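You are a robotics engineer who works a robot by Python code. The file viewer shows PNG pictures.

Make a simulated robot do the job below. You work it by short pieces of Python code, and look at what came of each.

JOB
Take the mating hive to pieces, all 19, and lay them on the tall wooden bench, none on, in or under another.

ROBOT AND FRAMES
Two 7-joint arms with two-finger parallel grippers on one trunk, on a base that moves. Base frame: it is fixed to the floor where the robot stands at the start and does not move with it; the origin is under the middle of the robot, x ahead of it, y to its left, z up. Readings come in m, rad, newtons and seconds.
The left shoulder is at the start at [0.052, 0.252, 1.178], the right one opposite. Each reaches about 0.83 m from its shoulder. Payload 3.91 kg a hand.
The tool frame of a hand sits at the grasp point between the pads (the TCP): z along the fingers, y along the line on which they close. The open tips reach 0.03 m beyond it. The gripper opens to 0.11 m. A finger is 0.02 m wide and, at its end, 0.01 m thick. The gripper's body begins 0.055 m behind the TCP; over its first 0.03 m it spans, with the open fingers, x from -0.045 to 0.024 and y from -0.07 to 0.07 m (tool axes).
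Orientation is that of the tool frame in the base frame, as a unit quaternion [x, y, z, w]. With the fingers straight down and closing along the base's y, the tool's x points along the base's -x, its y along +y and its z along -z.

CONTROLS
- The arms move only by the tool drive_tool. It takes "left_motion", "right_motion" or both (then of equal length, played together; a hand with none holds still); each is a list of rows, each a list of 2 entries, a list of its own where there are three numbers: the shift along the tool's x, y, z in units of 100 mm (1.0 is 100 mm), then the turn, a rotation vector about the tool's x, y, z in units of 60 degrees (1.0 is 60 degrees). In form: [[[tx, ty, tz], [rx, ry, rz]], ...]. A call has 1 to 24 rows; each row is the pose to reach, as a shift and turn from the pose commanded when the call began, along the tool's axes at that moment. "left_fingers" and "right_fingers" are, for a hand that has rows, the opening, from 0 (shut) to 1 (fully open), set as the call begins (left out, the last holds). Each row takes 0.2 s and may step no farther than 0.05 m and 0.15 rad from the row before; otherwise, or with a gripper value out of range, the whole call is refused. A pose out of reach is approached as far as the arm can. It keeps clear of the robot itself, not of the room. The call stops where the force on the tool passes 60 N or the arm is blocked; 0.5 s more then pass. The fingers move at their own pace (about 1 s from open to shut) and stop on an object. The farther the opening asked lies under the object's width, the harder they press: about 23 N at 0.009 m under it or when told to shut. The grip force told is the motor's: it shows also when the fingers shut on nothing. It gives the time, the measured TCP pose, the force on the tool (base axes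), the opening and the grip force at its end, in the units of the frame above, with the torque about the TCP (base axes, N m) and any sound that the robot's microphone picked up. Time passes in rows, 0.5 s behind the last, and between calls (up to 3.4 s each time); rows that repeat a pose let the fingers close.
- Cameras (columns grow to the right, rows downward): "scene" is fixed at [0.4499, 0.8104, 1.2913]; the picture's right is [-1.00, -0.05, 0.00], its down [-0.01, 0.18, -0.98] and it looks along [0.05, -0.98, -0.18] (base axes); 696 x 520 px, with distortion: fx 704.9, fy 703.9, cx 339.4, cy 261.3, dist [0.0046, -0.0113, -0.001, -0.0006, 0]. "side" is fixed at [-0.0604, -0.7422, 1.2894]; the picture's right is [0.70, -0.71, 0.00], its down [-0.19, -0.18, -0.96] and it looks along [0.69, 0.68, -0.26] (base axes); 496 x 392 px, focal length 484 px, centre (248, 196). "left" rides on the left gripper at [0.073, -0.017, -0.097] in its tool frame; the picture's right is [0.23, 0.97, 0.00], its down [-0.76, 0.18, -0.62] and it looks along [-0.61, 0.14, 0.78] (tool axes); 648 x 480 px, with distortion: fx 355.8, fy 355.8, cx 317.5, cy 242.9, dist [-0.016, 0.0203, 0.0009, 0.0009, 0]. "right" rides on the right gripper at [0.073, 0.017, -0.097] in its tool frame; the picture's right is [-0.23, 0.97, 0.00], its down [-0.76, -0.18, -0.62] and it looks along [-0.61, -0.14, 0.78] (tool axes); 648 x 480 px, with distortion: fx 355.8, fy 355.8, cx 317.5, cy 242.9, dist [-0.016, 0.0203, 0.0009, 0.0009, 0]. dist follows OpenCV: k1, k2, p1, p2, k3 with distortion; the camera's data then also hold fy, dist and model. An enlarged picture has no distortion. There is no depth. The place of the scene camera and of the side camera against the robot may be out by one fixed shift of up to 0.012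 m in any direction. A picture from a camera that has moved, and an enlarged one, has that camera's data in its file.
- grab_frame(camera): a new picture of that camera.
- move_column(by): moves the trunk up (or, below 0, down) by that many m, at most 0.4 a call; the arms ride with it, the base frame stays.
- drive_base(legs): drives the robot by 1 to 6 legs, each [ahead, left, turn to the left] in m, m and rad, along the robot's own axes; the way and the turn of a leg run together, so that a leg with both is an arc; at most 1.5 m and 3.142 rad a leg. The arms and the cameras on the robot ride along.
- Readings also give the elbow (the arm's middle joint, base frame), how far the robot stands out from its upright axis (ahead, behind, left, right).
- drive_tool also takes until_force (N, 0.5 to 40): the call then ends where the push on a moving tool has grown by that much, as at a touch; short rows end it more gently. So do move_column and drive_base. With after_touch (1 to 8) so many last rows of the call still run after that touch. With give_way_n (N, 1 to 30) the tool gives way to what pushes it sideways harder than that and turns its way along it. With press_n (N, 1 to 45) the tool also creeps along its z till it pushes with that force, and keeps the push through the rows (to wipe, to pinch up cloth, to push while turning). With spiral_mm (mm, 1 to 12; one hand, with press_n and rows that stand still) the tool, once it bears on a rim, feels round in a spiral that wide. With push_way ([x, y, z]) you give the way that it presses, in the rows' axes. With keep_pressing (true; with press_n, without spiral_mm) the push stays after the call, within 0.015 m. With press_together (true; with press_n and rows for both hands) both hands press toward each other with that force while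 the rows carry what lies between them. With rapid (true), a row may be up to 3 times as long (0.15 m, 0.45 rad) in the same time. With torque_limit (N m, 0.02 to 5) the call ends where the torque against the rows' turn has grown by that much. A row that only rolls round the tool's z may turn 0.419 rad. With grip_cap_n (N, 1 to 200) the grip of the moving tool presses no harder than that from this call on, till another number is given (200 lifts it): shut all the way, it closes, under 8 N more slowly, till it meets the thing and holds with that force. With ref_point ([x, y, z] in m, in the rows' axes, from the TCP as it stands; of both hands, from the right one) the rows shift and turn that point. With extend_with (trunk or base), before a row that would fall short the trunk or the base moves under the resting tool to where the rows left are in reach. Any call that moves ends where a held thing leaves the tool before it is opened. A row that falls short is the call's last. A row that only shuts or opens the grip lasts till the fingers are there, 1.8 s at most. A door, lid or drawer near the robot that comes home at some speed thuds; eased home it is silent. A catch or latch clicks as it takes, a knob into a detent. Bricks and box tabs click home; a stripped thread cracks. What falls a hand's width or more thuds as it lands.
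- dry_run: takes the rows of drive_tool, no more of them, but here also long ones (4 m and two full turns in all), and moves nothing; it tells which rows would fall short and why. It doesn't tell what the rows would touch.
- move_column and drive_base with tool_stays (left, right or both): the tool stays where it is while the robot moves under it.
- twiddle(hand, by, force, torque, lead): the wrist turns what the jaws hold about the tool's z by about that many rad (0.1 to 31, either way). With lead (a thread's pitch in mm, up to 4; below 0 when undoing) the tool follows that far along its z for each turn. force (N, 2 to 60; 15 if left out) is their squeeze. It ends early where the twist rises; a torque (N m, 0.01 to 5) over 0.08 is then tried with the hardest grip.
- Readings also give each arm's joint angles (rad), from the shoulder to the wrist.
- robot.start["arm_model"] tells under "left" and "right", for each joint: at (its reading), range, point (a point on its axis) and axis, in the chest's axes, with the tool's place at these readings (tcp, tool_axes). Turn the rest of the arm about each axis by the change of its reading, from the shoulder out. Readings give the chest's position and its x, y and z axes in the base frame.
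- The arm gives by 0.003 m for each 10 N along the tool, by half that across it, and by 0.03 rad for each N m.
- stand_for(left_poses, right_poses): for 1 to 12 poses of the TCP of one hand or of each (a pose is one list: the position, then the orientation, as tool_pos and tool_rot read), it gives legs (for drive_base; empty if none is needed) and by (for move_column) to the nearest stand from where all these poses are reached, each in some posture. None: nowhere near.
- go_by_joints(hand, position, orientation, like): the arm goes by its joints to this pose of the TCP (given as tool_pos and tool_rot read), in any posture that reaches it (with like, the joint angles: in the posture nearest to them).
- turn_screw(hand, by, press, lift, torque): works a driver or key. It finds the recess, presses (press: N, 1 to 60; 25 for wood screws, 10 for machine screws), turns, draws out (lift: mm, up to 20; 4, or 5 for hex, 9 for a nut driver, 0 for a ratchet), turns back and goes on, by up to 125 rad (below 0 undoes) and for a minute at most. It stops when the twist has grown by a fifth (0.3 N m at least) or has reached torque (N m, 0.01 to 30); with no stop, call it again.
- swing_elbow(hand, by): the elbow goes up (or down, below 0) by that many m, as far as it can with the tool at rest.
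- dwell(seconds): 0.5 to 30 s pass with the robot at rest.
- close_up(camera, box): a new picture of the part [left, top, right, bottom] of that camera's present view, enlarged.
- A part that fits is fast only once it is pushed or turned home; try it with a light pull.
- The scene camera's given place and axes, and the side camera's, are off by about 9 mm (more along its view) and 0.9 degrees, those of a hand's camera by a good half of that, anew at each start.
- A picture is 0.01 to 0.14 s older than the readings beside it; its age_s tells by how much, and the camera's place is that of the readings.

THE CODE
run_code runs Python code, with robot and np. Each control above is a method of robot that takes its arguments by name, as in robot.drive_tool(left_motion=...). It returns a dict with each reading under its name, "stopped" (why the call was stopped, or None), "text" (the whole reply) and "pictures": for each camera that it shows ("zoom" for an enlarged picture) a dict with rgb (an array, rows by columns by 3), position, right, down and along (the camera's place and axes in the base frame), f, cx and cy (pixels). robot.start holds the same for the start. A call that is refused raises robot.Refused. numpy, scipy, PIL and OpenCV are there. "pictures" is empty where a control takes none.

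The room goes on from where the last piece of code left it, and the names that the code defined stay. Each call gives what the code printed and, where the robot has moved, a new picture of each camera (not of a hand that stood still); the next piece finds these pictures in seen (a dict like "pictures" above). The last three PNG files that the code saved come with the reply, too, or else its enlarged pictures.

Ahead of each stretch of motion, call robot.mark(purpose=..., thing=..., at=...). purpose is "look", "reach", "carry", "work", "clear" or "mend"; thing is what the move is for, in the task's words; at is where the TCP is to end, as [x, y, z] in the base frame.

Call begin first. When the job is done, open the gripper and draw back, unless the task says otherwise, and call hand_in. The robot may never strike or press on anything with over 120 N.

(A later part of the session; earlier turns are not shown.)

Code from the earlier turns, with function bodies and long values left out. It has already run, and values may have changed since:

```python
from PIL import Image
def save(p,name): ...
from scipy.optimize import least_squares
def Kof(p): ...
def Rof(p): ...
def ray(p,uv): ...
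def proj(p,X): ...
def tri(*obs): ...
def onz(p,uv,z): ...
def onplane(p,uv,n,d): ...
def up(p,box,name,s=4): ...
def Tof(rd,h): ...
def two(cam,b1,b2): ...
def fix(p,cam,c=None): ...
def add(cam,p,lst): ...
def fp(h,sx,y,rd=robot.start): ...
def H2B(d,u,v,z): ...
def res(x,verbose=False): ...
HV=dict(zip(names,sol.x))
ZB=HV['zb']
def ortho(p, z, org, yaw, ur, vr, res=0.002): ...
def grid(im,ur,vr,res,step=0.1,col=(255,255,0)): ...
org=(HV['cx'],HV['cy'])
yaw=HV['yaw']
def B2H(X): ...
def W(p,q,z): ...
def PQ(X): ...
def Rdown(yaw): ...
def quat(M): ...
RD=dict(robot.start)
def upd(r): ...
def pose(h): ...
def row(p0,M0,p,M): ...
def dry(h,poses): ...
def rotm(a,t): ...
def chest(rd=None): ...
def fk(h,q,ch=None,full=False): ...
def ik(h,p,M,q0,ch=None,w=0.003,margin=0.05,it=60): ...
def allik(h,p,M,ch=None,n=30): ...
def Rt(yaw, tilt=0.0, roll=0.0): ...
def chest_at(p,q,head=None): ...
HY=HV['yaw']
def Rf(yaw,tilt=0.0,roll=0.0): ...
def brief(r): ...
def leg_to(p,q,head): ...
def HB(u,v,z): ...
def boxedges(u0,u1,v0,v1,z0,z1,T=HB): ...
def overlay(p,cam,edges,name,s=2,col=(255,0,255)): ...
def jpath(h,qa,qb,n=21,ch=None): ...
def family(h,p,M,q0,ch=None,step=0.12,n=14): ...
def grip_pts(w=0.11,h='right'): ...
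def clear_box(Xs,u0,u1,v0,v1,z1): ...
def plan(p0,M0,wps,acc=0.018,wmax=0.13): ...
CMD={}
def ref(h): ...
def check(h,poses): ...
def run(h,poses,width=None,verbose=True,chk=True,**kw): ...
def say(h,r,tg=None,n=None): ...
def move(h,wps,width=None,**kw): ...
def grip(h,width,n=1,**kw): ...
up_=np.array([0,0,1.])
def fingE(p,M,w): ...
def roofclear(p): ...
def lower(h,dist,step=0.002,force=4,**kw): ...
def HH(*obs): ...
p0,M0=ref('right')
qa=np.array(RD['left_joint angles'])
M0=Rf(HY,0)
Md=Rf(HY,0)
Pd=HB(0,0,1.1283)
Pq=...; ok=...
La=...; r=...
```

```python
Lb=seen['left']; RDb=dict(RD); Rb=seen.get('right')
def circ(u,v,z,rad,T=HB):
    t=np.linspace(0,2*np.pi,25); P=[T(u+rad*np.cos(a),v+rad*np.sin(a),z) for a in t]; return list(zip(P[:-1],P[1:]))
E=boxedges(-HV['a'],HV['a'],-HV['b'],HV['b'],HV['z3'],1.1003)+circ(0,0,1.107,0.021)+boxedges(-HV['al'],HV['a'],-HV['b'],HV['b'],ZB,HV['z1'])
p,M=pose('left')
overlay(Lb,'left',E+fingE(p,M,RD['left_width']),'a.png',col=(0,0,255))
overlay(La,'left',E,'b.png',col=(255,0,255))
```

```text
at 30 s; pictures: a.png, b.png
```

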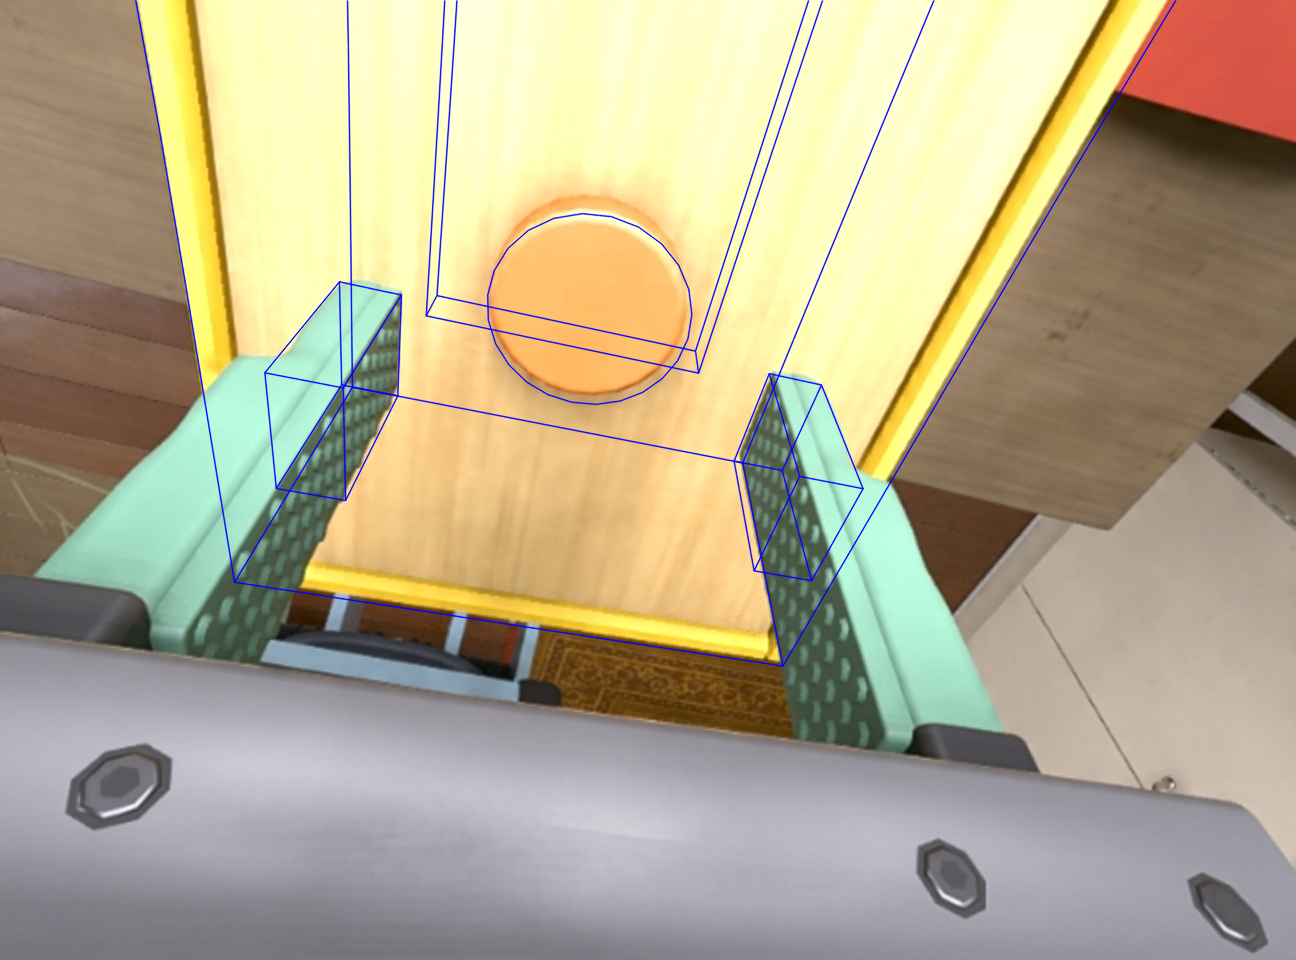

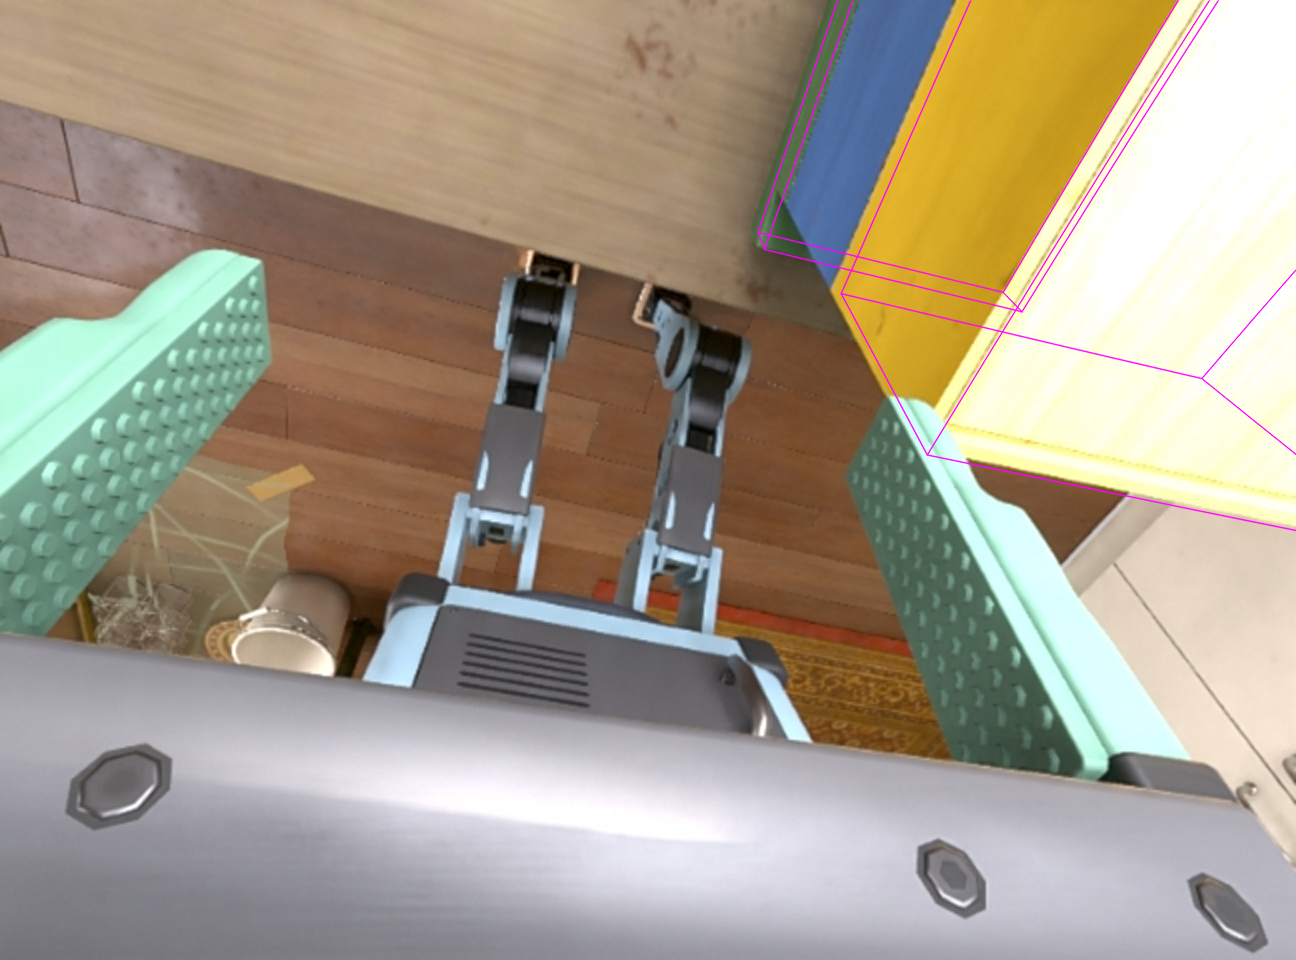

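```python
Pd=HB(0.001,0,1.1283)
r=move('left',[(Pd,Md,0.015)])
r=grip('left',0.0)
if r['left_width']>0.03:
    robot.mark(purpose='work',thing='orange disc on the cover board',at=list(Pd+up_*0.03))
    p0,M0=ref('left')
    r=run('left',[(p0+up_*d,M0) for d in (0.002,0.005,0.009,0.014,0.019,0.024,0.029,0.032)],until_force=12); print(r['text'])
```

```text
left n=3 t=30.7 stop=None pq=[0.1971 0.0007 1.1271] F=[-0.9, -0.2, 0.1] T=[0.0, 0.0, -0.04] w=0.0646 g=0.0 q=[ 2.34 -0.11 -1.68  1.08 -1.18  1.61  1.23] err=[ 0.2  0.6 -1.2] rot=[ 0.      0.     -0.0004] | left joints allow a turn about the tool's z of: [4.189, -1.745]
left n=1 t=31.7 stop=None pq=[0.197  0.0007 1.1271] F=[0.8, -0.4, 0.6] T=[0.0, 0.01, -0.02] w=0.0406 g=22.6 q=[ 2.34 -0.11 -1.68  1.08 -1.18  1.61  1.23] err=[ 0.1  0.6 -1.2] rot=[ 0.      0.     -0.0004] | left_mean force: [-0.17, -0.03, -0.18] | right_mean force: [-0.02, -0.16, 0.03] | left joints allow a turn about the tool's z of: [4.189, -1.745]
left n=8 t=33.8 stop=None pq=[ 0.1961 -0.0006  1.1615] F=[0.0, -0.1, 0.2] T=[0.0, 0.0, 0.0] w=0.0406 g=23.4 q=[ 2.38 -0.13 -1.65  1.01 -1.15  1.68  1.2 ] err=[-1.2 -0.2  1.2] rot=[ 0.      0.     -0.0004] | left joints allow a turn about the tool's z of: [4.189, -1.745]
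time_s: 33.8
left_tool_pos: [0.5605, -0.3172, 1.1615]
left_tool_rot: [0.983, -0.186, 0.0, 0.0]
left_ft_force: [0.0, -0.1, 0.2]
left_ft_torque: [0.0, 0.0, 0.0]
left_width: 0.0406
left_finger_force: 23.4
left_joint angles: [2.382, -0.129, -1.653, 1.011, -1.152, 1.676, 1.196]
left_elbow: [0.5336, -0.0122, 1.3052]
right_tool_pos: [0.452, -0.5439, 1.1889]
right_tool_rot: [0.981, -0.187, 0.05, 0.007]
right_ft_force: [-0.2, -0.5, -0.3]
right_ft_torque: [0.04, -0.01, -0.01]
right_width: 0.0447
right_finger_force: 0.1
right_joint angles: [2.478, 0.97, -1.667, 1.653, -1.307, 1.789, 0.654]
right_elbow: [0.1488, -0.5968, 1.2778]
left joints allow a turn about the tool's z of: [4.189, -1.745]
trunk travel left (down, up): [-0.435, 0.079]
robot x, y, heading: [0.1366, -0.0325, -0.426]
stands out: [0.603, 0.28, 0.314, 0.579]
chest position: [0.17, -0.0464, 1.184]
chest axes: [[0.8409, -0.3799, -0.3853], [0.4117, 0.9113, 0.0], [0.3511, -0.1587, 0.9228]]
at 34 s; pictures: scene, left, side
```

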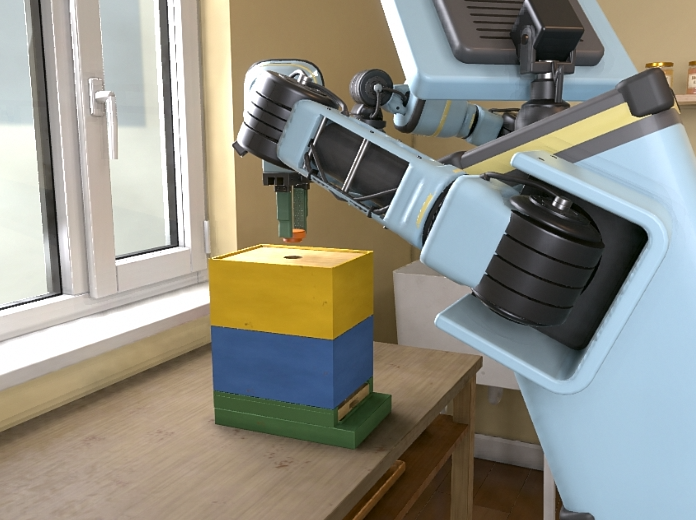

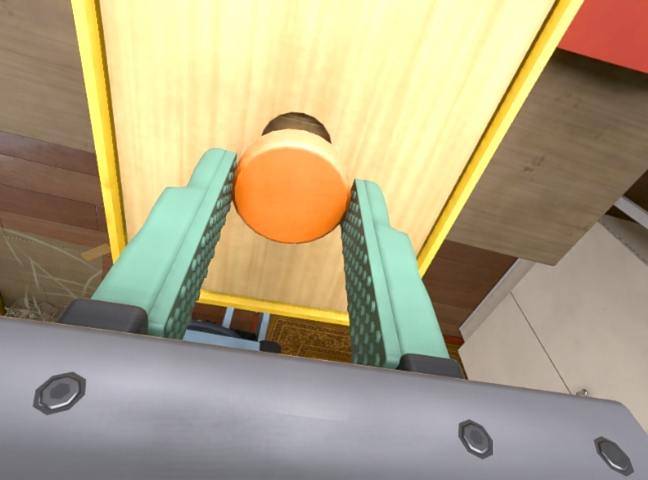

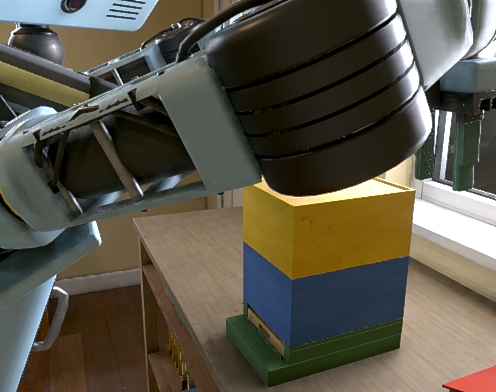

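```python
zS5=robot.close_up(camera='scene',box=[240,205,350,287])['pictures']['zoom']; save(zS5,'z1.png')
zL5=robot.close_up(camera='left',box=[220,90,370,201])['pictures']['zoom']; save(zL5,'z2.png')
zL6=robot.close_up(camera='left',box=[170,240,390,350])['pictures']['zoom']; save(zL6,'z3.png')
```

```text
at 34 s; pictures: z1.png, z2.png, z3.png
```

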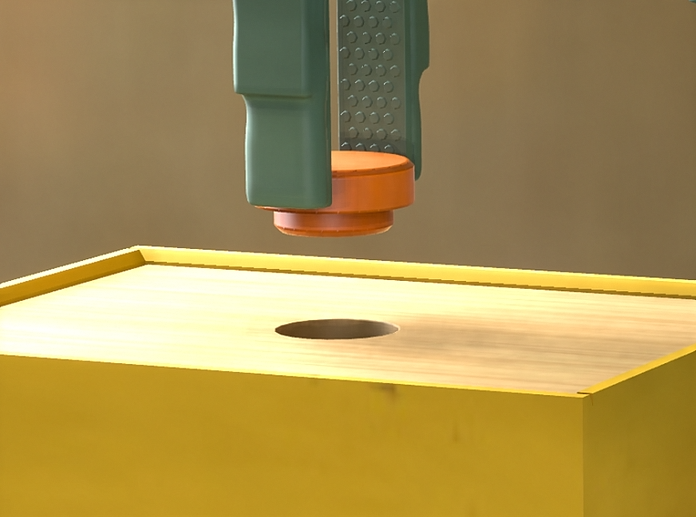

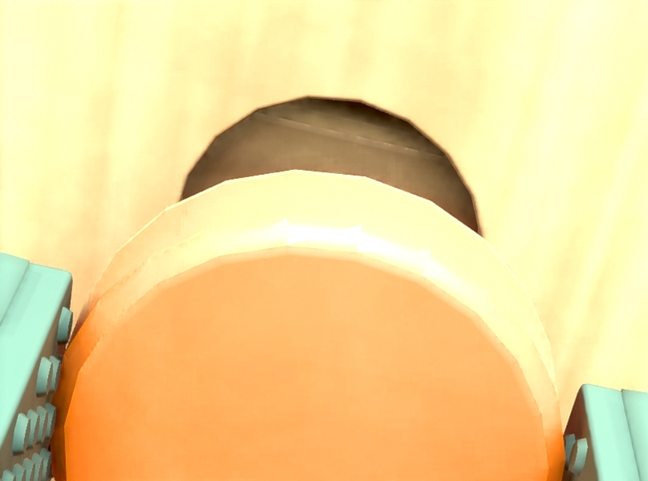

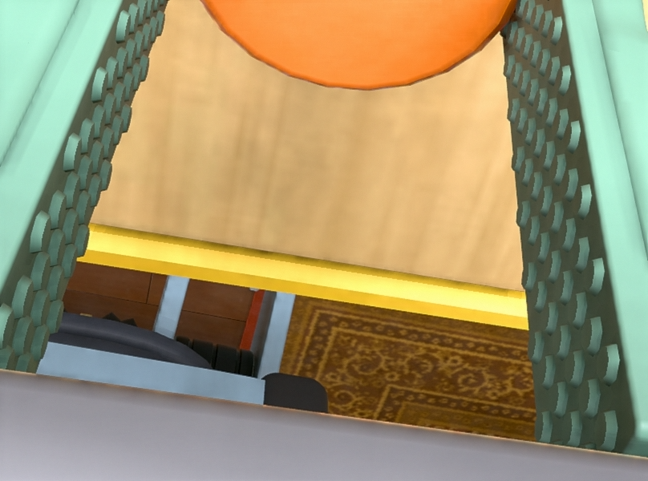

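```python
Lc=seen['left']; RDc=dict(RD)
Pp=W(0.07,0.37,0.860)
robot.mark(purpose='carry',thing='feed-hole plug',at=list(Pp))
r=move('left',[(W(0.11,0.27,1.165),Md,0.045,(0.08,0.12)),(Pp+up_*0.07,Md,0.045,0.04),(Pp+up_*0.005,Md,0.025)])
if not r['stopped']: r=lower('left',0.010,0.0015,3)
```

```text
left n=17 t=37.6 stop=None pq=[0.0694 0.3701 0.865 ] F=[-0.3, 0.1, 0.0] T=[0.0, -0.01, 0.02] w=0.0406 g=22.7 q=[ 2.02  1.08 -2.04  2.21 -1.82  1.22  1.21] err=[-0.5  0.4  0. ] rot=[-0.0004 -0.002  -0.0004] | left joints allow a turn about the tool's z of: [4.189, -1.745]
left n=7 t=39.3 stop=stopped in row 6 (left hand): the force on the tool changed by as much as was asked; the commanded pose now lies on the row's line, as far along as the tool got pq=[0.0691 0.3705 0.8585] F=[-0.4, 0.5, 0.5] T=[0.0, 0.02, 0.01] w=0.0406 g=22.9 q=[ 2.    1.08 -2.04  2.2  -1.83  1.2   1.21] err=[-0.6  0.9  3.5] rot=[ 0.      0.     -0.0004] | left joints allow a turn about the tool's z of: [4.189, -1.745] | stopped in row 6 (left hand): the force on the tool changed by as much as was asked; the commanded pose now lies on the row's line, as far along as the tool got
at 39 s; pictures: scene, left, side
```

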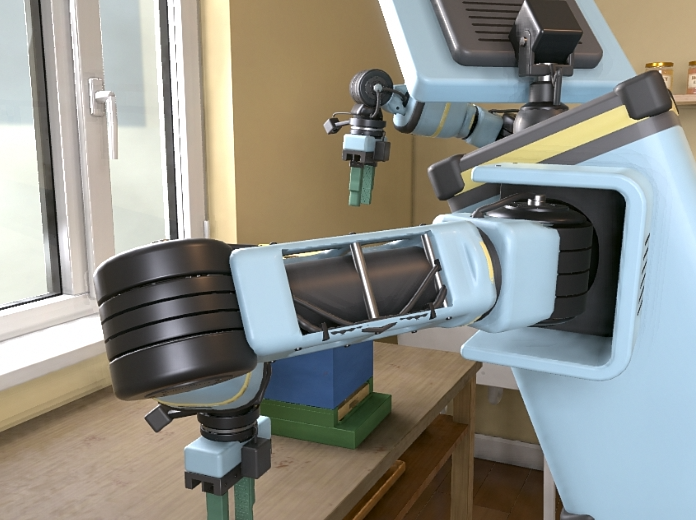

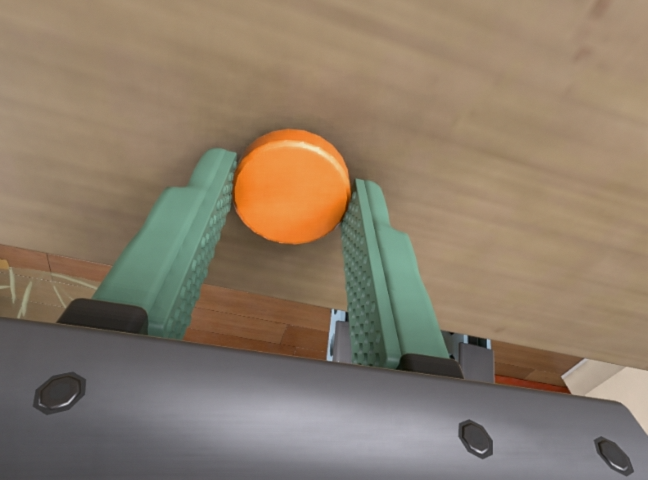

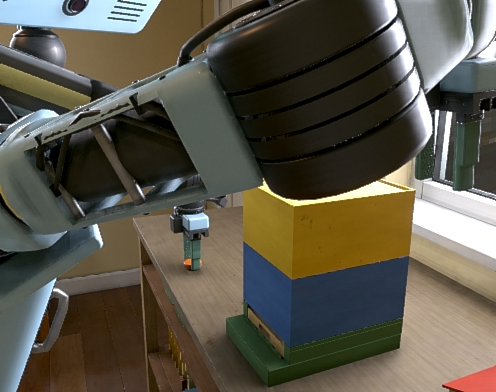

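```python
robot.mark(purpose='clear',thing='feed-hole plug',at=list(pose('left')[0]+up_*0.04))
r=grip('left',0.058)
p0,M0=ref('left')
r=move('left',[(p0+up_*0.04,Md,0.03)])
Ph=HB(0,0,1.0962+0.03)
robot.mark(purpose='reach',thing='cover board, by its feed hole',at=list(Ph-up_*0.007))
r=move('left',[(W(0.10,0.28,1.165),Md,0.045,(0.1,0.08)),(Ph+up_*0.04,Md,0.045,0.025),(Ph+up_*0.008,Md,0.015)],width=0.0)
zS6=robot.close_up(camera='scene',box=[240,205,350,287])['pictures']['zoom']; save(zS6,'z1.png')
zL7=robot.close_up(camera='left',box=[220,120,370,231])['pictures']['zoom']; save(zL7,'z2.png')
RDd=dict(RD)
```

```text
left n=1 t=39.8 stop=None pq=[0.0691 0.3705 0.8585] F=[0.9, 0.8, 0.0] T=[0.01, 0.01, 0.01] w=0.0576 g=0.0 q=[ 2.    1.08 -2.04  2.2  -1.83  1.2   1.21] err=[0. 0. 0.] rot=[0. 0. 0.] | left_mean force: [-0.34, -0.15, 0.34] | right_mean force: [-0.16, -0.05, 0.36] | left joints allow a turn about the tool's z of: [4.189, -1.745]
left n=3 t=40.8 stop=None pq=[0.0697 0.3702 0.8997] F=[-0.3, 0.0, 0.8] T=[-0.02, -0.02, 0.02] w=0.0576 g=0.0 q=[ 2.07  1.12 -1.99  2.24 -1.74  1.29  1.19] err=[ 0.4 -0.6  1.2] rot=[-0.0023 -0.0016 -0.0004] | left joints allow a turn about the tool's z of: [4.189, -1.745]
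left n=17 t=44.6 stop=None pq=[0.1976 0.0001 1.1343] F=[-0.2, -0.2, 0.6] T=[0.0, 0.02, 0.04] w=0.0 g=18.0 q=[ 2.35 -0.12 -1.67  1.06 -1.18  1.63  1.22] err=[ 1.4 -0.6  0.1] rot=[-0.0004 -0.002  -0.0004] | left joints allow a turn about the tool's z of: [4.189, -1.745]
at 45 s; pictures: scene, left, side, z1.png, z2.png
```

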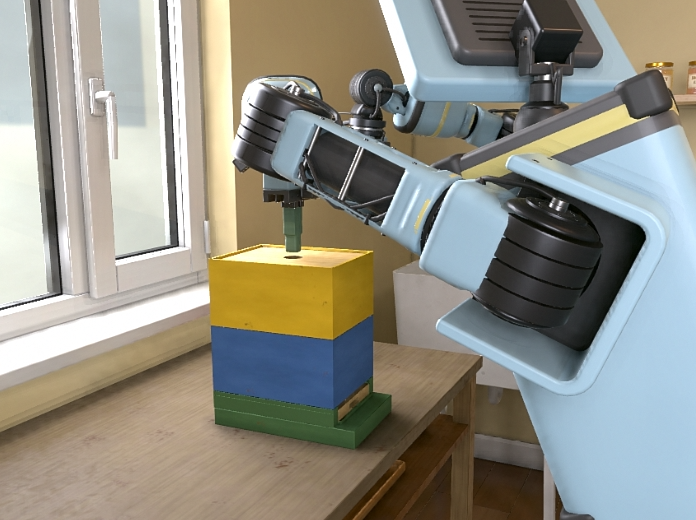

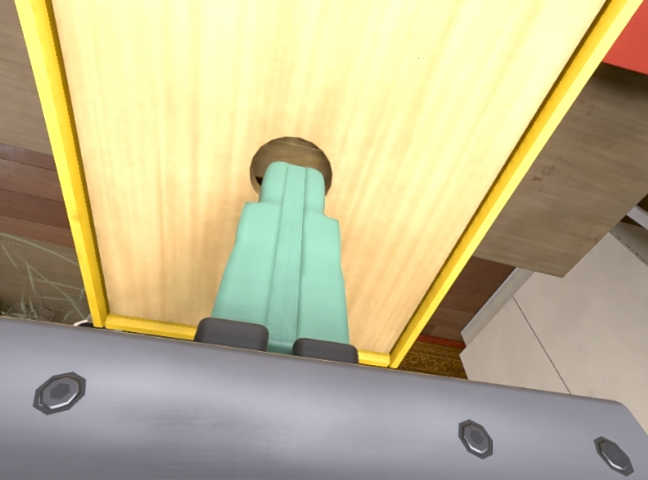

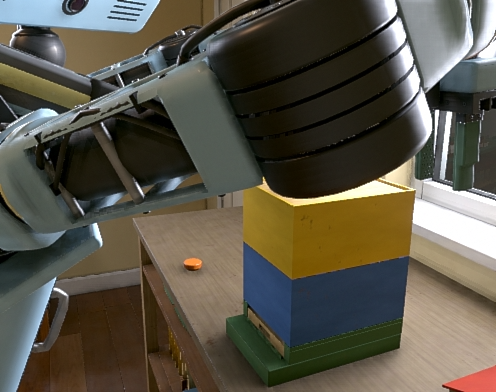

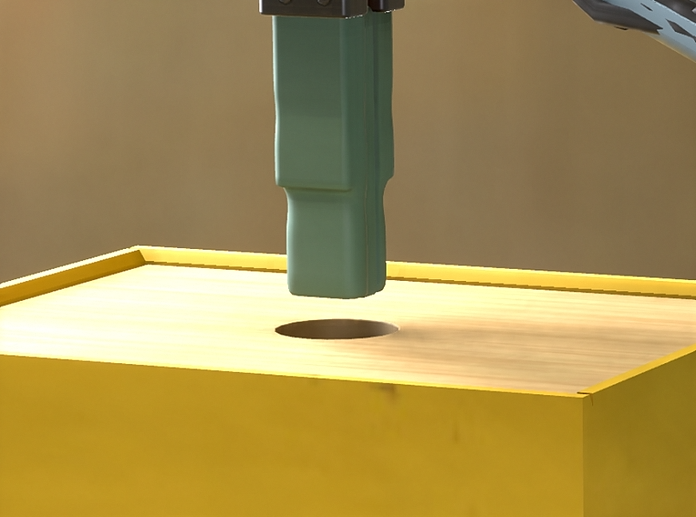

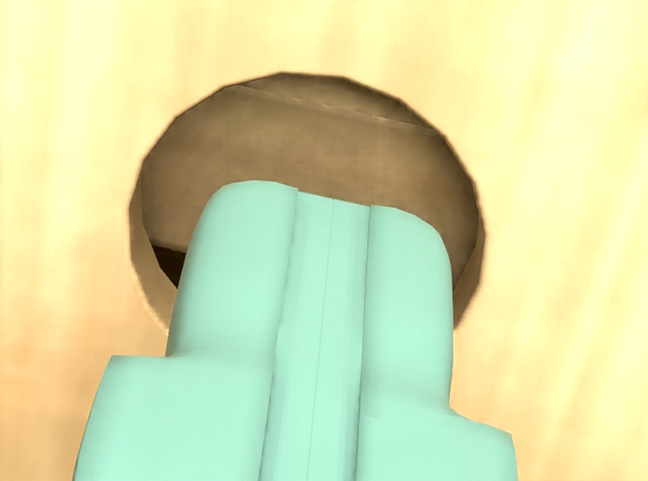

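```python
c=fix(zL7,'left'); p,M=pose('left')
rim=[(128,213),(142,160),(180,115),(232,85),(288,72),(345,77),(402,97),(447,137),(476,185),(488,238),(482,285),(458,325),(135,265),(160,322)]
X=np.array([M.T@(onz(c,uv,1.0962)-p) for uv in rim])
f=least_squares(lambda x:np.hypot(X[:,0]-x[0],X[:,1]-x[1])-x[2],[0,0,.015]); print('hole in tool xy, r',f.x*1000,f.fun.round(4))
for uv in [(333,198),(297,188),(370,205)]:
    print(M.T@(onplane(c,uv,M[:,0],M[:,0]@p+0.01)-p)*1000)
for uv in [(205,215),(172,340),(450,260),(452,390),(110,357),(513,435)]:
    print(uv,M.T@(onplane(c,uv,M[:,0],M[:,0]@p+0.008)-p)*1000)
# frame edges under the hole
for z in (1.088,1.083,1.078):
    print(z,[B2H(onz(c,uv,z)).round(4) for uv in [(232,87),(435,132),(152,245),(185,252)]])
```

```text
hole in tool xy, r [ 1.0984 -1.374  15.5995] [ 0.      0.0001 -0.     -0.0001 -0.     -0.      0.0002 -0.     -0.0001  0.      0.0001 -0.0002 -0.0002  0.0001]
[10.     -0.6018 29.9621]
[10.     -3.5313 30.3528]
[10.      2.4013 30.1249]
(205, 215) [  8.     -10.1759  26.539 ]
(172, 340) [  8.     -10.416    7.9778]
(450, 260) [ 8.      9.4396 27.621 ]
(452, 390) [8.     9.2559 8.6674]
(110, 357) [  8.     -14.0793   4.4672]
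(513, 435) [ 8.     13.4952  4.5412]
1.088 [array([0.0118, 0.0103, 1.088 ]), array([ 0.0118, -0.0078,  1.088 ]), array([-0.005 ,  0.0152,  1.088 ]), array([-0.005 ,  0.0121,  1.088 ])]
1.083 [array([0.0097, 0.0104, 1.083 ]), array([ 0.0097, -0.0084,  1.083 ]), array([-0.0078,  0.0155,  1.083 ]), array([-0.0078,  0.0123,  1.083 ])]
1.078 [array([0.0075, 0.0106, 1.078 ]), array([ 0.0075, -0.009 ,  1.078 ]), array([-0.0106,  0.0158,  1.078 ]), array([-0.0106,  0.0125,  1.078 ])]
at 45 s; pictures: none, as the robot has not moved
```

```python
p,M=pose('left'); pc,Mc=ref('left')
eu=HB(1,0,0)-HB(0,0,0); ev=HB(0,1,0)-HB(0,0,0)
tgt=p+ev*0.0008; tgt[2]=1.0962-0.0075+0.03
tgt[:2]=0.5*(tgt[:2]+(tgt[:2]+(pc-p)[:2]*0.0))
print('cmd-meas',(pc-p)*1000)
ps=[(np.r_[tgt[:2],z],Md) for z in np.linspace(p[2]-0.003,tgt[2],5)]
r=run('left',ps,until_force=5)
```

```text
cmd-meas [-1.3803  0.5529 -0.1   ]
left n=5 t=46.0 stop=None pq=[0.1984 0.0018 1.119 ] F=[0.8, -0.6, -0.9] T=[0.01, 0.01, 0.0] w=0.0 g=18.3 q=[ 2.37 -0.11 -1.71  1.09 -1.15  1.59  1.22] err=[1.2 0.5 0.3] rot=[-0.0004 -0.002  -0.0004] | left joints allow a turn about the tool's z of: [4.189, -1.745]
at 46 s; pictures: scene, left, side
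```

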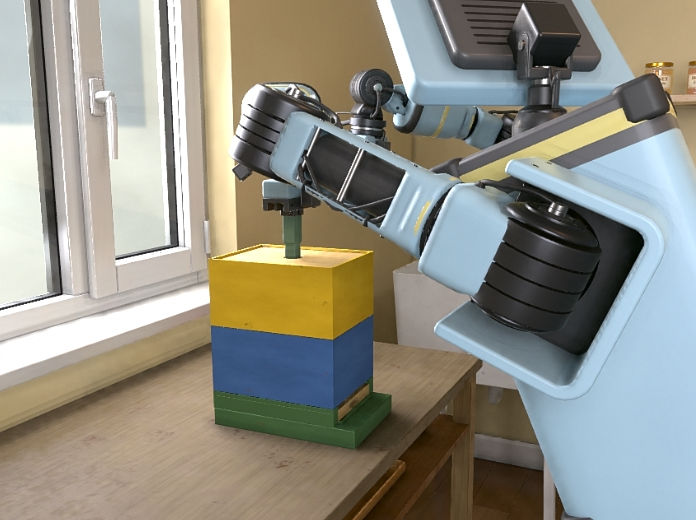

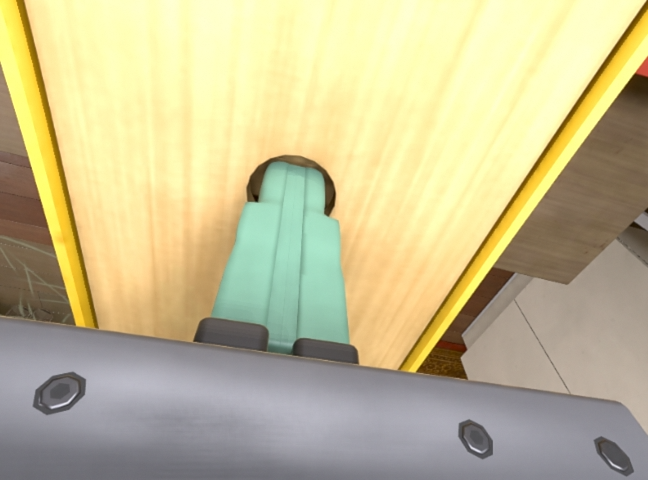

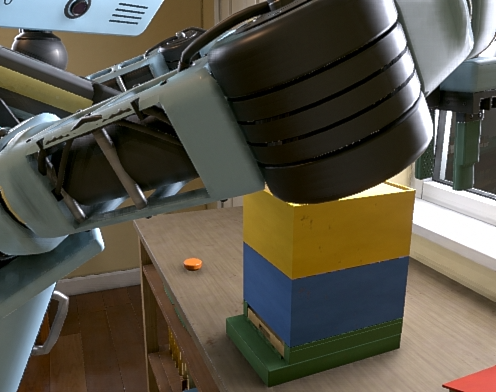

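```python
r=grip('left',0.02,n=2)
if r['left_width']<0.016:
    robot.mark(purpose='carry',thing='cover board',at=list(W(0.35,0.41,0.852)))
    p0,M0=ref('left')
    r=run('left',[(p0+up_*d,M0) for d in (0.002,0.005,0.009,0.015,0.023,0.030,0.035)]); print(r['text'])
zS7=robot.close_up(camera='scene',box=[195,175,395,325])['pictures']['zoom']; save(zS7,'z1.png')
```

```text
left n=2 t=51.3 stop=None pq=[0.1981 0.0012 1.1191] F=[0.8, 0.6, -0.5] T=[0.0, 0.0, -0.01] w=0.0131 g=0.1 q=[ 2.37 -0.11 -1.71  1.09 -1.15  1.59  1.23] err=[0.6 0.1 0.4] rot=[-0.0004 -0.002  -0.0004] | left_mean force: [-0.11, 0.12, -0.21] | right_mean force: [0.05, -0.01, -0.01] | left joints allow a turn about the tool's z of: [4.189, -1.745]
left n=7 t=53.3 stop=None pq=[0.1996 0.0007 1.1546] F=[-0.4, 0.6, -2.0] T=[0.01, 0.0, -0.01] w=0.0131 g=0.1 q=[ 2.41 -0.13 -1.68  1.01 -1.13  1.66  1.19] err=[ 1.8 -0.9  0.9] rot=[-0.0023 -0.0016 -0.0004] | left joints allow a turn about the tool's z of: [4.189, -1.745]
time_s: 53.3
left_tool_pos: [0.5642, -0.3174, 1.1546]
left_tool_rot: [0.983, -0.186, 0.001, 0.001]
left_ft_force: [-0.4, 0.6, -2.0]
left_ft_torque: [0.01, 0.0, -0.01]
left_width: 0.0131
left_finger_force: 0.1
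left_joint angles: [2.41, -0.129, -1.681, 1.012, -1.126, 1.658, 1.189]
left_elbow: [0.5323, -0.0142, 1.3066]
right_tool_pos: [0.4524, -0.5436, 1.1894]
right_tool_rot: [0.981, -0.187, 0.05, 0.007]
right_ft_force: [0.1, -0.4, 0.2]
right_ft_torque: [0.01, -0.02, 0.03]
right_width: 0.0447
right_finger_force: 0.0
right_joint angles: [2.498, 0.969, -1.658, 1.648, -1.302, 1.803, 0.656]
right_elbow: [0.15, -0.592, 1.2738]
left joints allow a turn about the tool's z of: [4.189, -1.745]
trunk travel left (down, up): [-0.434, 0.081]
robot x, y, heading: [0.1366, -0.0325, -0.426]
stands out: [0.605, 0.28, 0.314, 0.579]
chest position: [0.1714, -0.0468, 1.1778]
chest axes: [[0.8366, -0.378, -0.3964], [0.4117, 0.9113, 0.0], [0.3613, -0.1632, 0.9181]]
at 54 s; pictures: scene, left, side, z1.png
```

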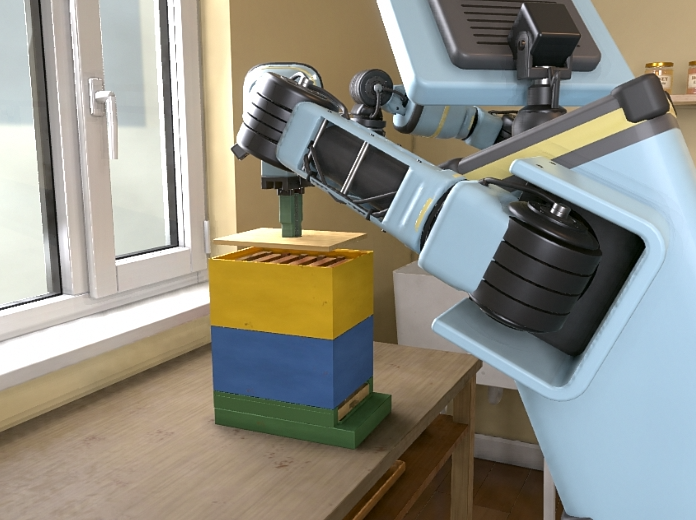

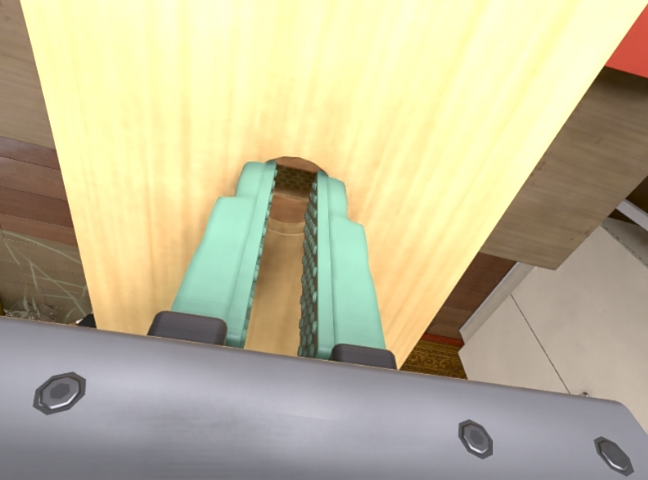

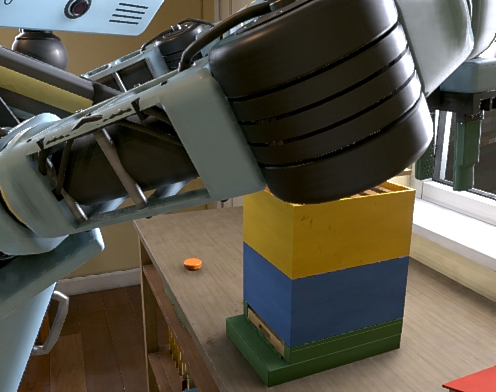

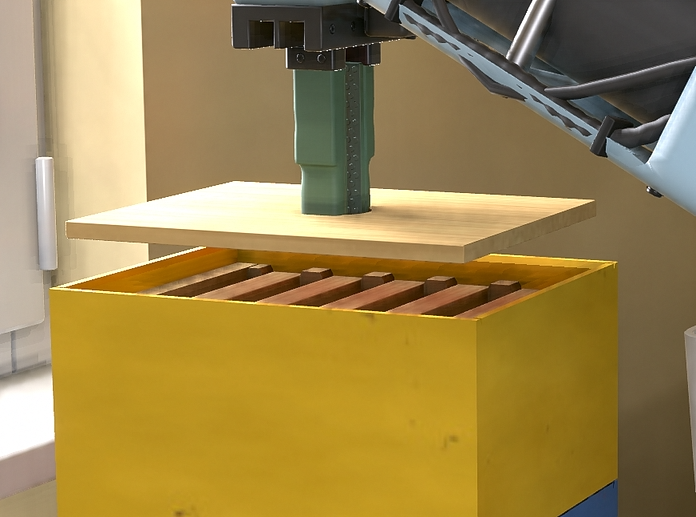

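```python
Pp=W(0.35,0.41,0.8515)
p0,M0=ref('left')
ps=plan(p0,M0,[(W(0.26,0.30,1.155),Md,0.038,(0.08,0.1)),(Pp+up_*0.07,Md,0.038,0.04),(Pp+up_*0.006,Md,0.022)],acc=0.012)
t=check('left',ps+[(Pp-up_*0.004,Md)]); print(len(ps),t)
def objclear(ps,hu,hv,dz,box):
    out=[]
    for p,M in ps:
        X=[p+eu*u+ev*v+up_*dz for u in np.linspace(-hu,hu,5) for v in np.linspace(-hv,hv,5)]
        out.append(clear_box(X,*box))
    return np.round(out,3)
print(objclear(ps,.105,.082,-0.031,(-.108,.108,-.085,.085,1.1003)))
if 'every row' in t:
    r=run('left',ps,chk=False)
    if not r['stopped']: r=lower('left',0.011,0.0015,4)
```

```text
20 every row is in reach
[0.022 0.023 0.023 0.023 0.023 0.024 0.047 0.078 0.107 0.133 0.154 0.169 0.184 0.198 0.213 0.226 0.233 0.235 0.235 0.235]
left n=20 t=61.0 stop=None pq=[0.3518 0.4092 0.8582] F=[-0.3, -0.1, -1.3] T=[0.01, 0.03, 0.02] w=0.0131 g=0.1 q=[ 1.85  0.45 -1.82  0.73 -1.41  1.29  0.31] err=[ 1.3 -1.5  0.7] rot=[-0.0016  0.0023 -0.0004] | left joints allow a turn about the tool's z of: [3.316, -2.618]
left n=8 t=63.2 stop=stopped in row 8 (left hand): the force on the tool changed by as much as was asked; the commanded pose now lies on the row's line, as far along as the tool got pq=[0.3526 0.4092 0.8522] F=[-0.3, 0.2, 0.2] T=[0.01, -0.1, 0.04] w=0.0131 g=0.0 q=[ 1.84  0.44 -1.82  0.7  -1.41  1.28  0.3 ] err=[ 2.  -1.8  5.7] rot=[-0.0004 -0.002  -0.0004] | left joints allow a turn about the tool's z of: [3.316, -2.618] | stopped in row 8 (left hand): the force on the tool changed by as much as was asked; the commanded pose now lies on the row's line, as far along as the tool got
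at 63 s; pictures: scene, left, side
```

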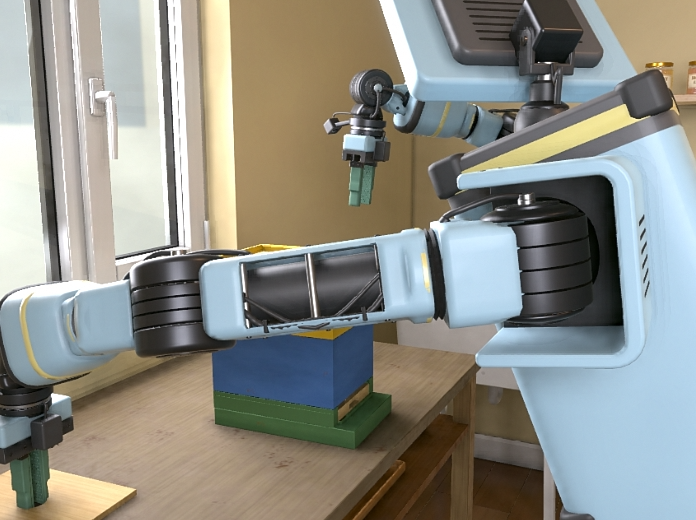

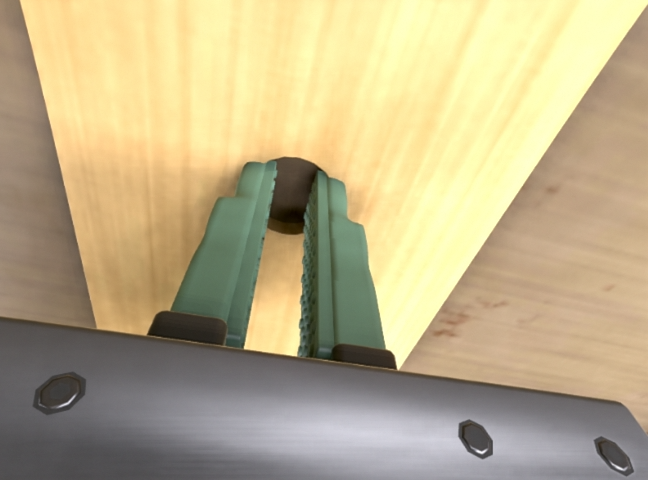

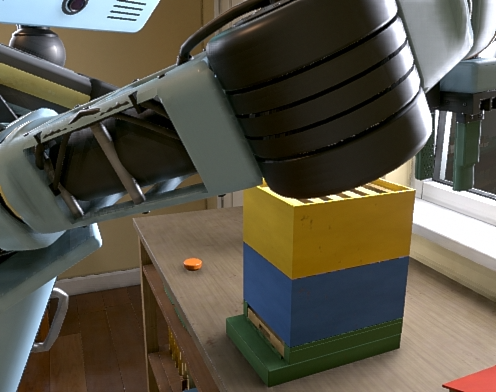

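```python
ML=Rf(HY-np.pi/2,0); MR=Rf(HY+np.pi/2,0)
robot.mark(purpose='clear',thing='cover board',at=list(W(0.13,0.24,1.18)))
r=grip('left',0.0)
p0,M0=ref('left')
r=move('left',[(p0+up_*0.06,M0,0.025,0.035),(W(0.13,0.24,1.18),ML,0.045)])
zS8=robot.close_up(camera='scene',box=[200,200,385,338])['pictures']['zoom']; save(zS8,'z1.png')
zD8=robot.close_up(camera='side',box=[330,165,420,236])['pictures']['zoom']; save(zD8,'z2.png')
```

```text
left n=1 t=65.1 stop=None pq=[0.3517 0.4092 0.8515] F=[0.0, -0.2, 0.8] T=[0.02, -0.01, 0.0] w=0.0001 g=17.9 q=[ 1.83  0.44 -1.82  0.7  -1.41  1.28  0.3 ] err=[-0.8  0.4 -0.7] rot=[0.0004 0.002  0.    ] | left_mean force: [0.21, -0.17, 0.22] | right_mean force: [0.35, -0.14, 0.28] | left joints allow a turn about the tool's z of: [3.316, -2.618]
left n=17 t=69.0 stop=None pq=[0.1284 0.2402 1.1794] F=[0.0, 0.5, 0.4] T=[-0.02, 0.02, 0.01] w=0.0001 g=18.3 q=[ 2.41  0.64 -1.54  1.83 -1.15  1.76 -0.28] err=[-1.4  0.8 -0.6] rot=[0.    0.    0.001] | left joints allow a turn about the tool's z of: [2.793, -3.491]
at 69 s; pictures: scene, left, side, z1.png, z2.png
```

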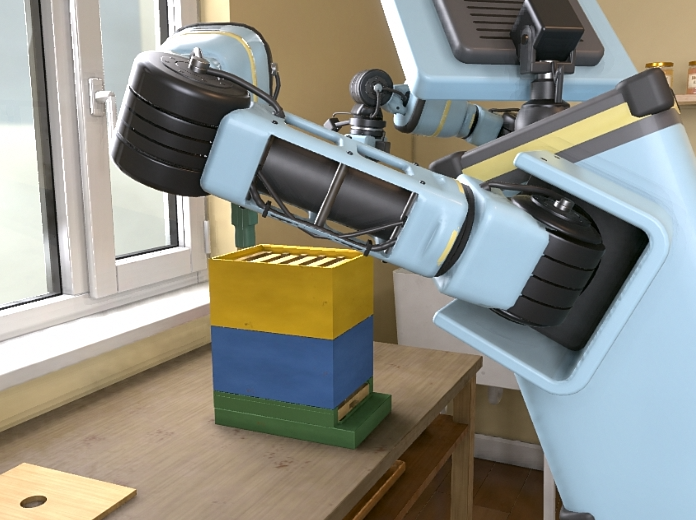

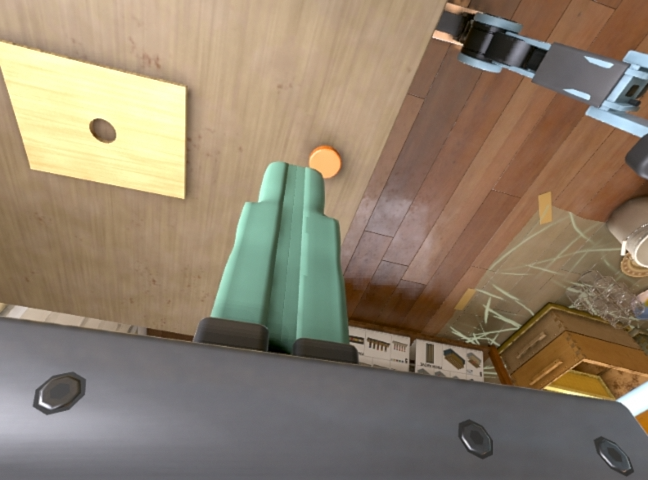

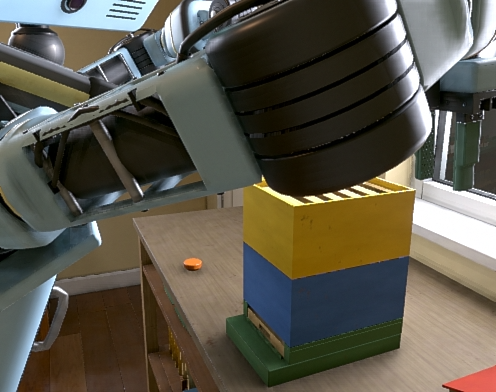

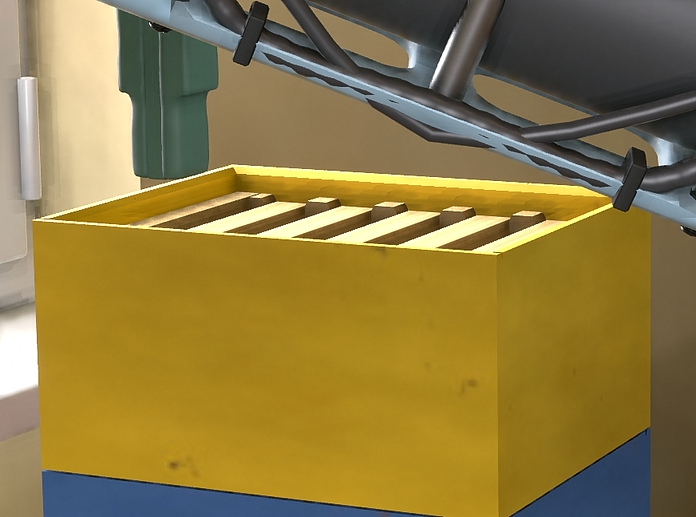

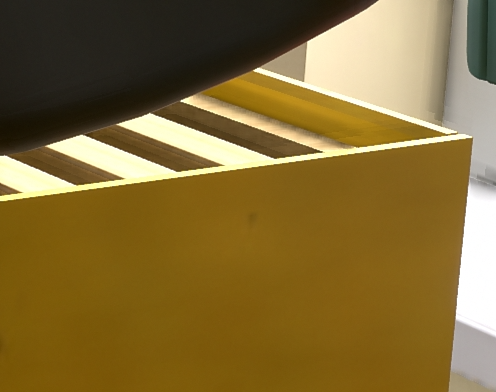

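```python
robot.mark(purpose='reach',thing='frame of the upper box',at=list(HB(0.045,0,1.10)))
r=move('right',[(HB(0.04,0,1.17),MR,0.04)],width=0.021)
R3=robot.grab_frame(camera='right')['pictures']['right']; RD3=dict(RD)
zR3=robot.close_up(camera='right',box=[90,0,560,348])['pictures']['zoom']; save(zR3,'z1.png')
```

```text
right n=16 t=72.4 stop=None pq=[ 0.2359 -0.0013  1.1697] F=[0.8, 0.9, -1.0] T=[-0.01, 0.02, 0.0] w=0.0207 g=0.0 q=[ 2.31  0.31 -1.53  1.29 -1.29  1.79 -0.6 ] err=[-1.5 -2.9 -0.3] rot=[ 0.0045 -0.0066 -0.0017] | right joints allow a turn about the tool's z of: [4.014, -2.443]
at 72 s; pictures: scene, right, side, z1.png
```

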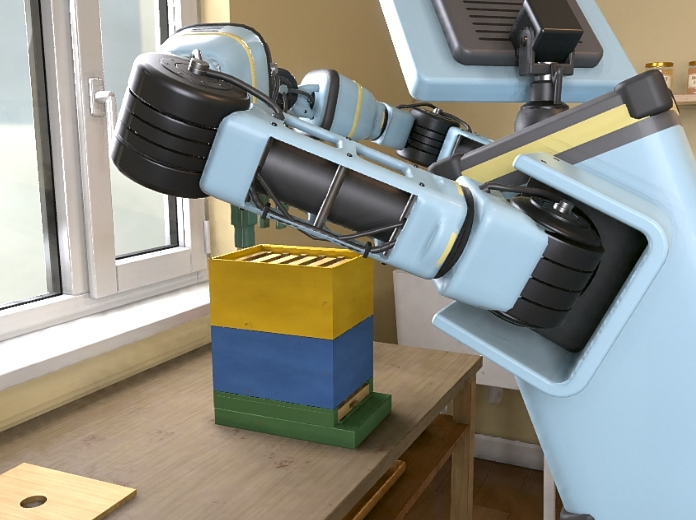

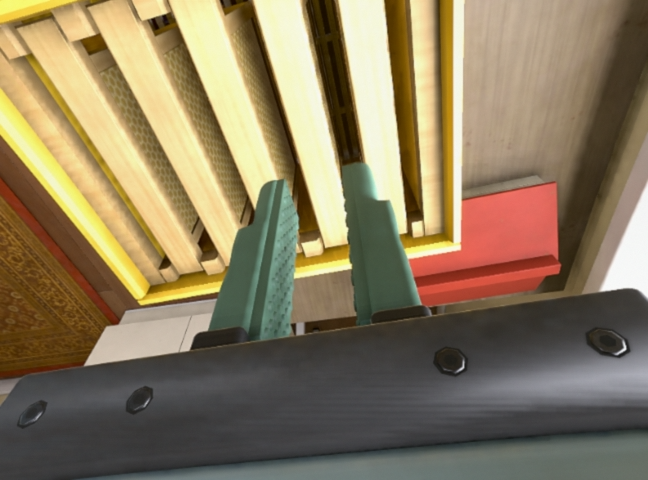

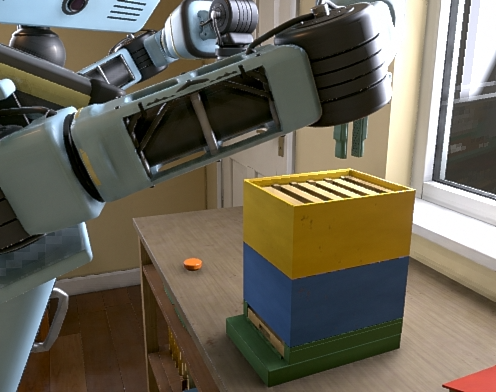

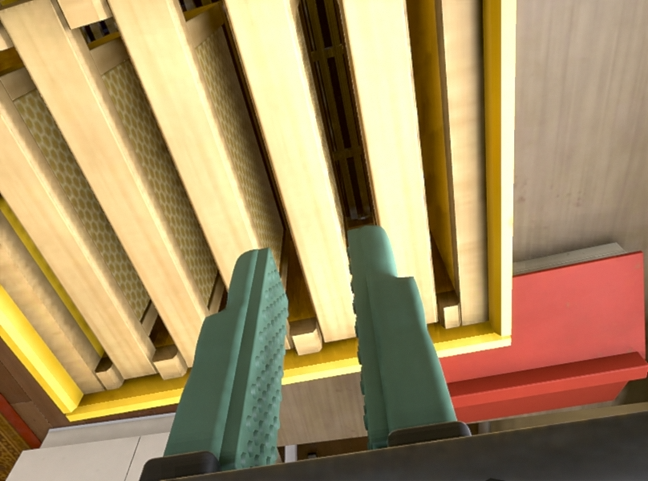

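```python
zD9=robot.close_up(camera='side',box=[240,125,420,267])['pictures']['zoom']
zD10=robot.close_up(camera='side',box=[255,155,340,222])['pictures']['zoom']
zD11=robot.close_up(camera='side',box=[325,145,420,220])['pictures']['zoom']
Image.fromarray(np.hstack([zD9['rgb'],zD10['rgb'],zD11['rgb']]).astype(np.uint8)).save('z1.png')
def orth(p,cam,z,ur=(-.12,.12),vr=(-.1,.1),res=0.00025,step=0.02):
    return grid(ortho(fix(p,cam),z,org,yaw,ur,vr,res),ur,vr,res,step,col=(0,0,255))
Image.fromarray(orth(R3,'right',1.085)).save('a.png')
Image.fromarray(orth(R3,'right',1.1003)).save('b.png')
```

```text
at 72 s; pictures: z1.png, a.png, b.png
```

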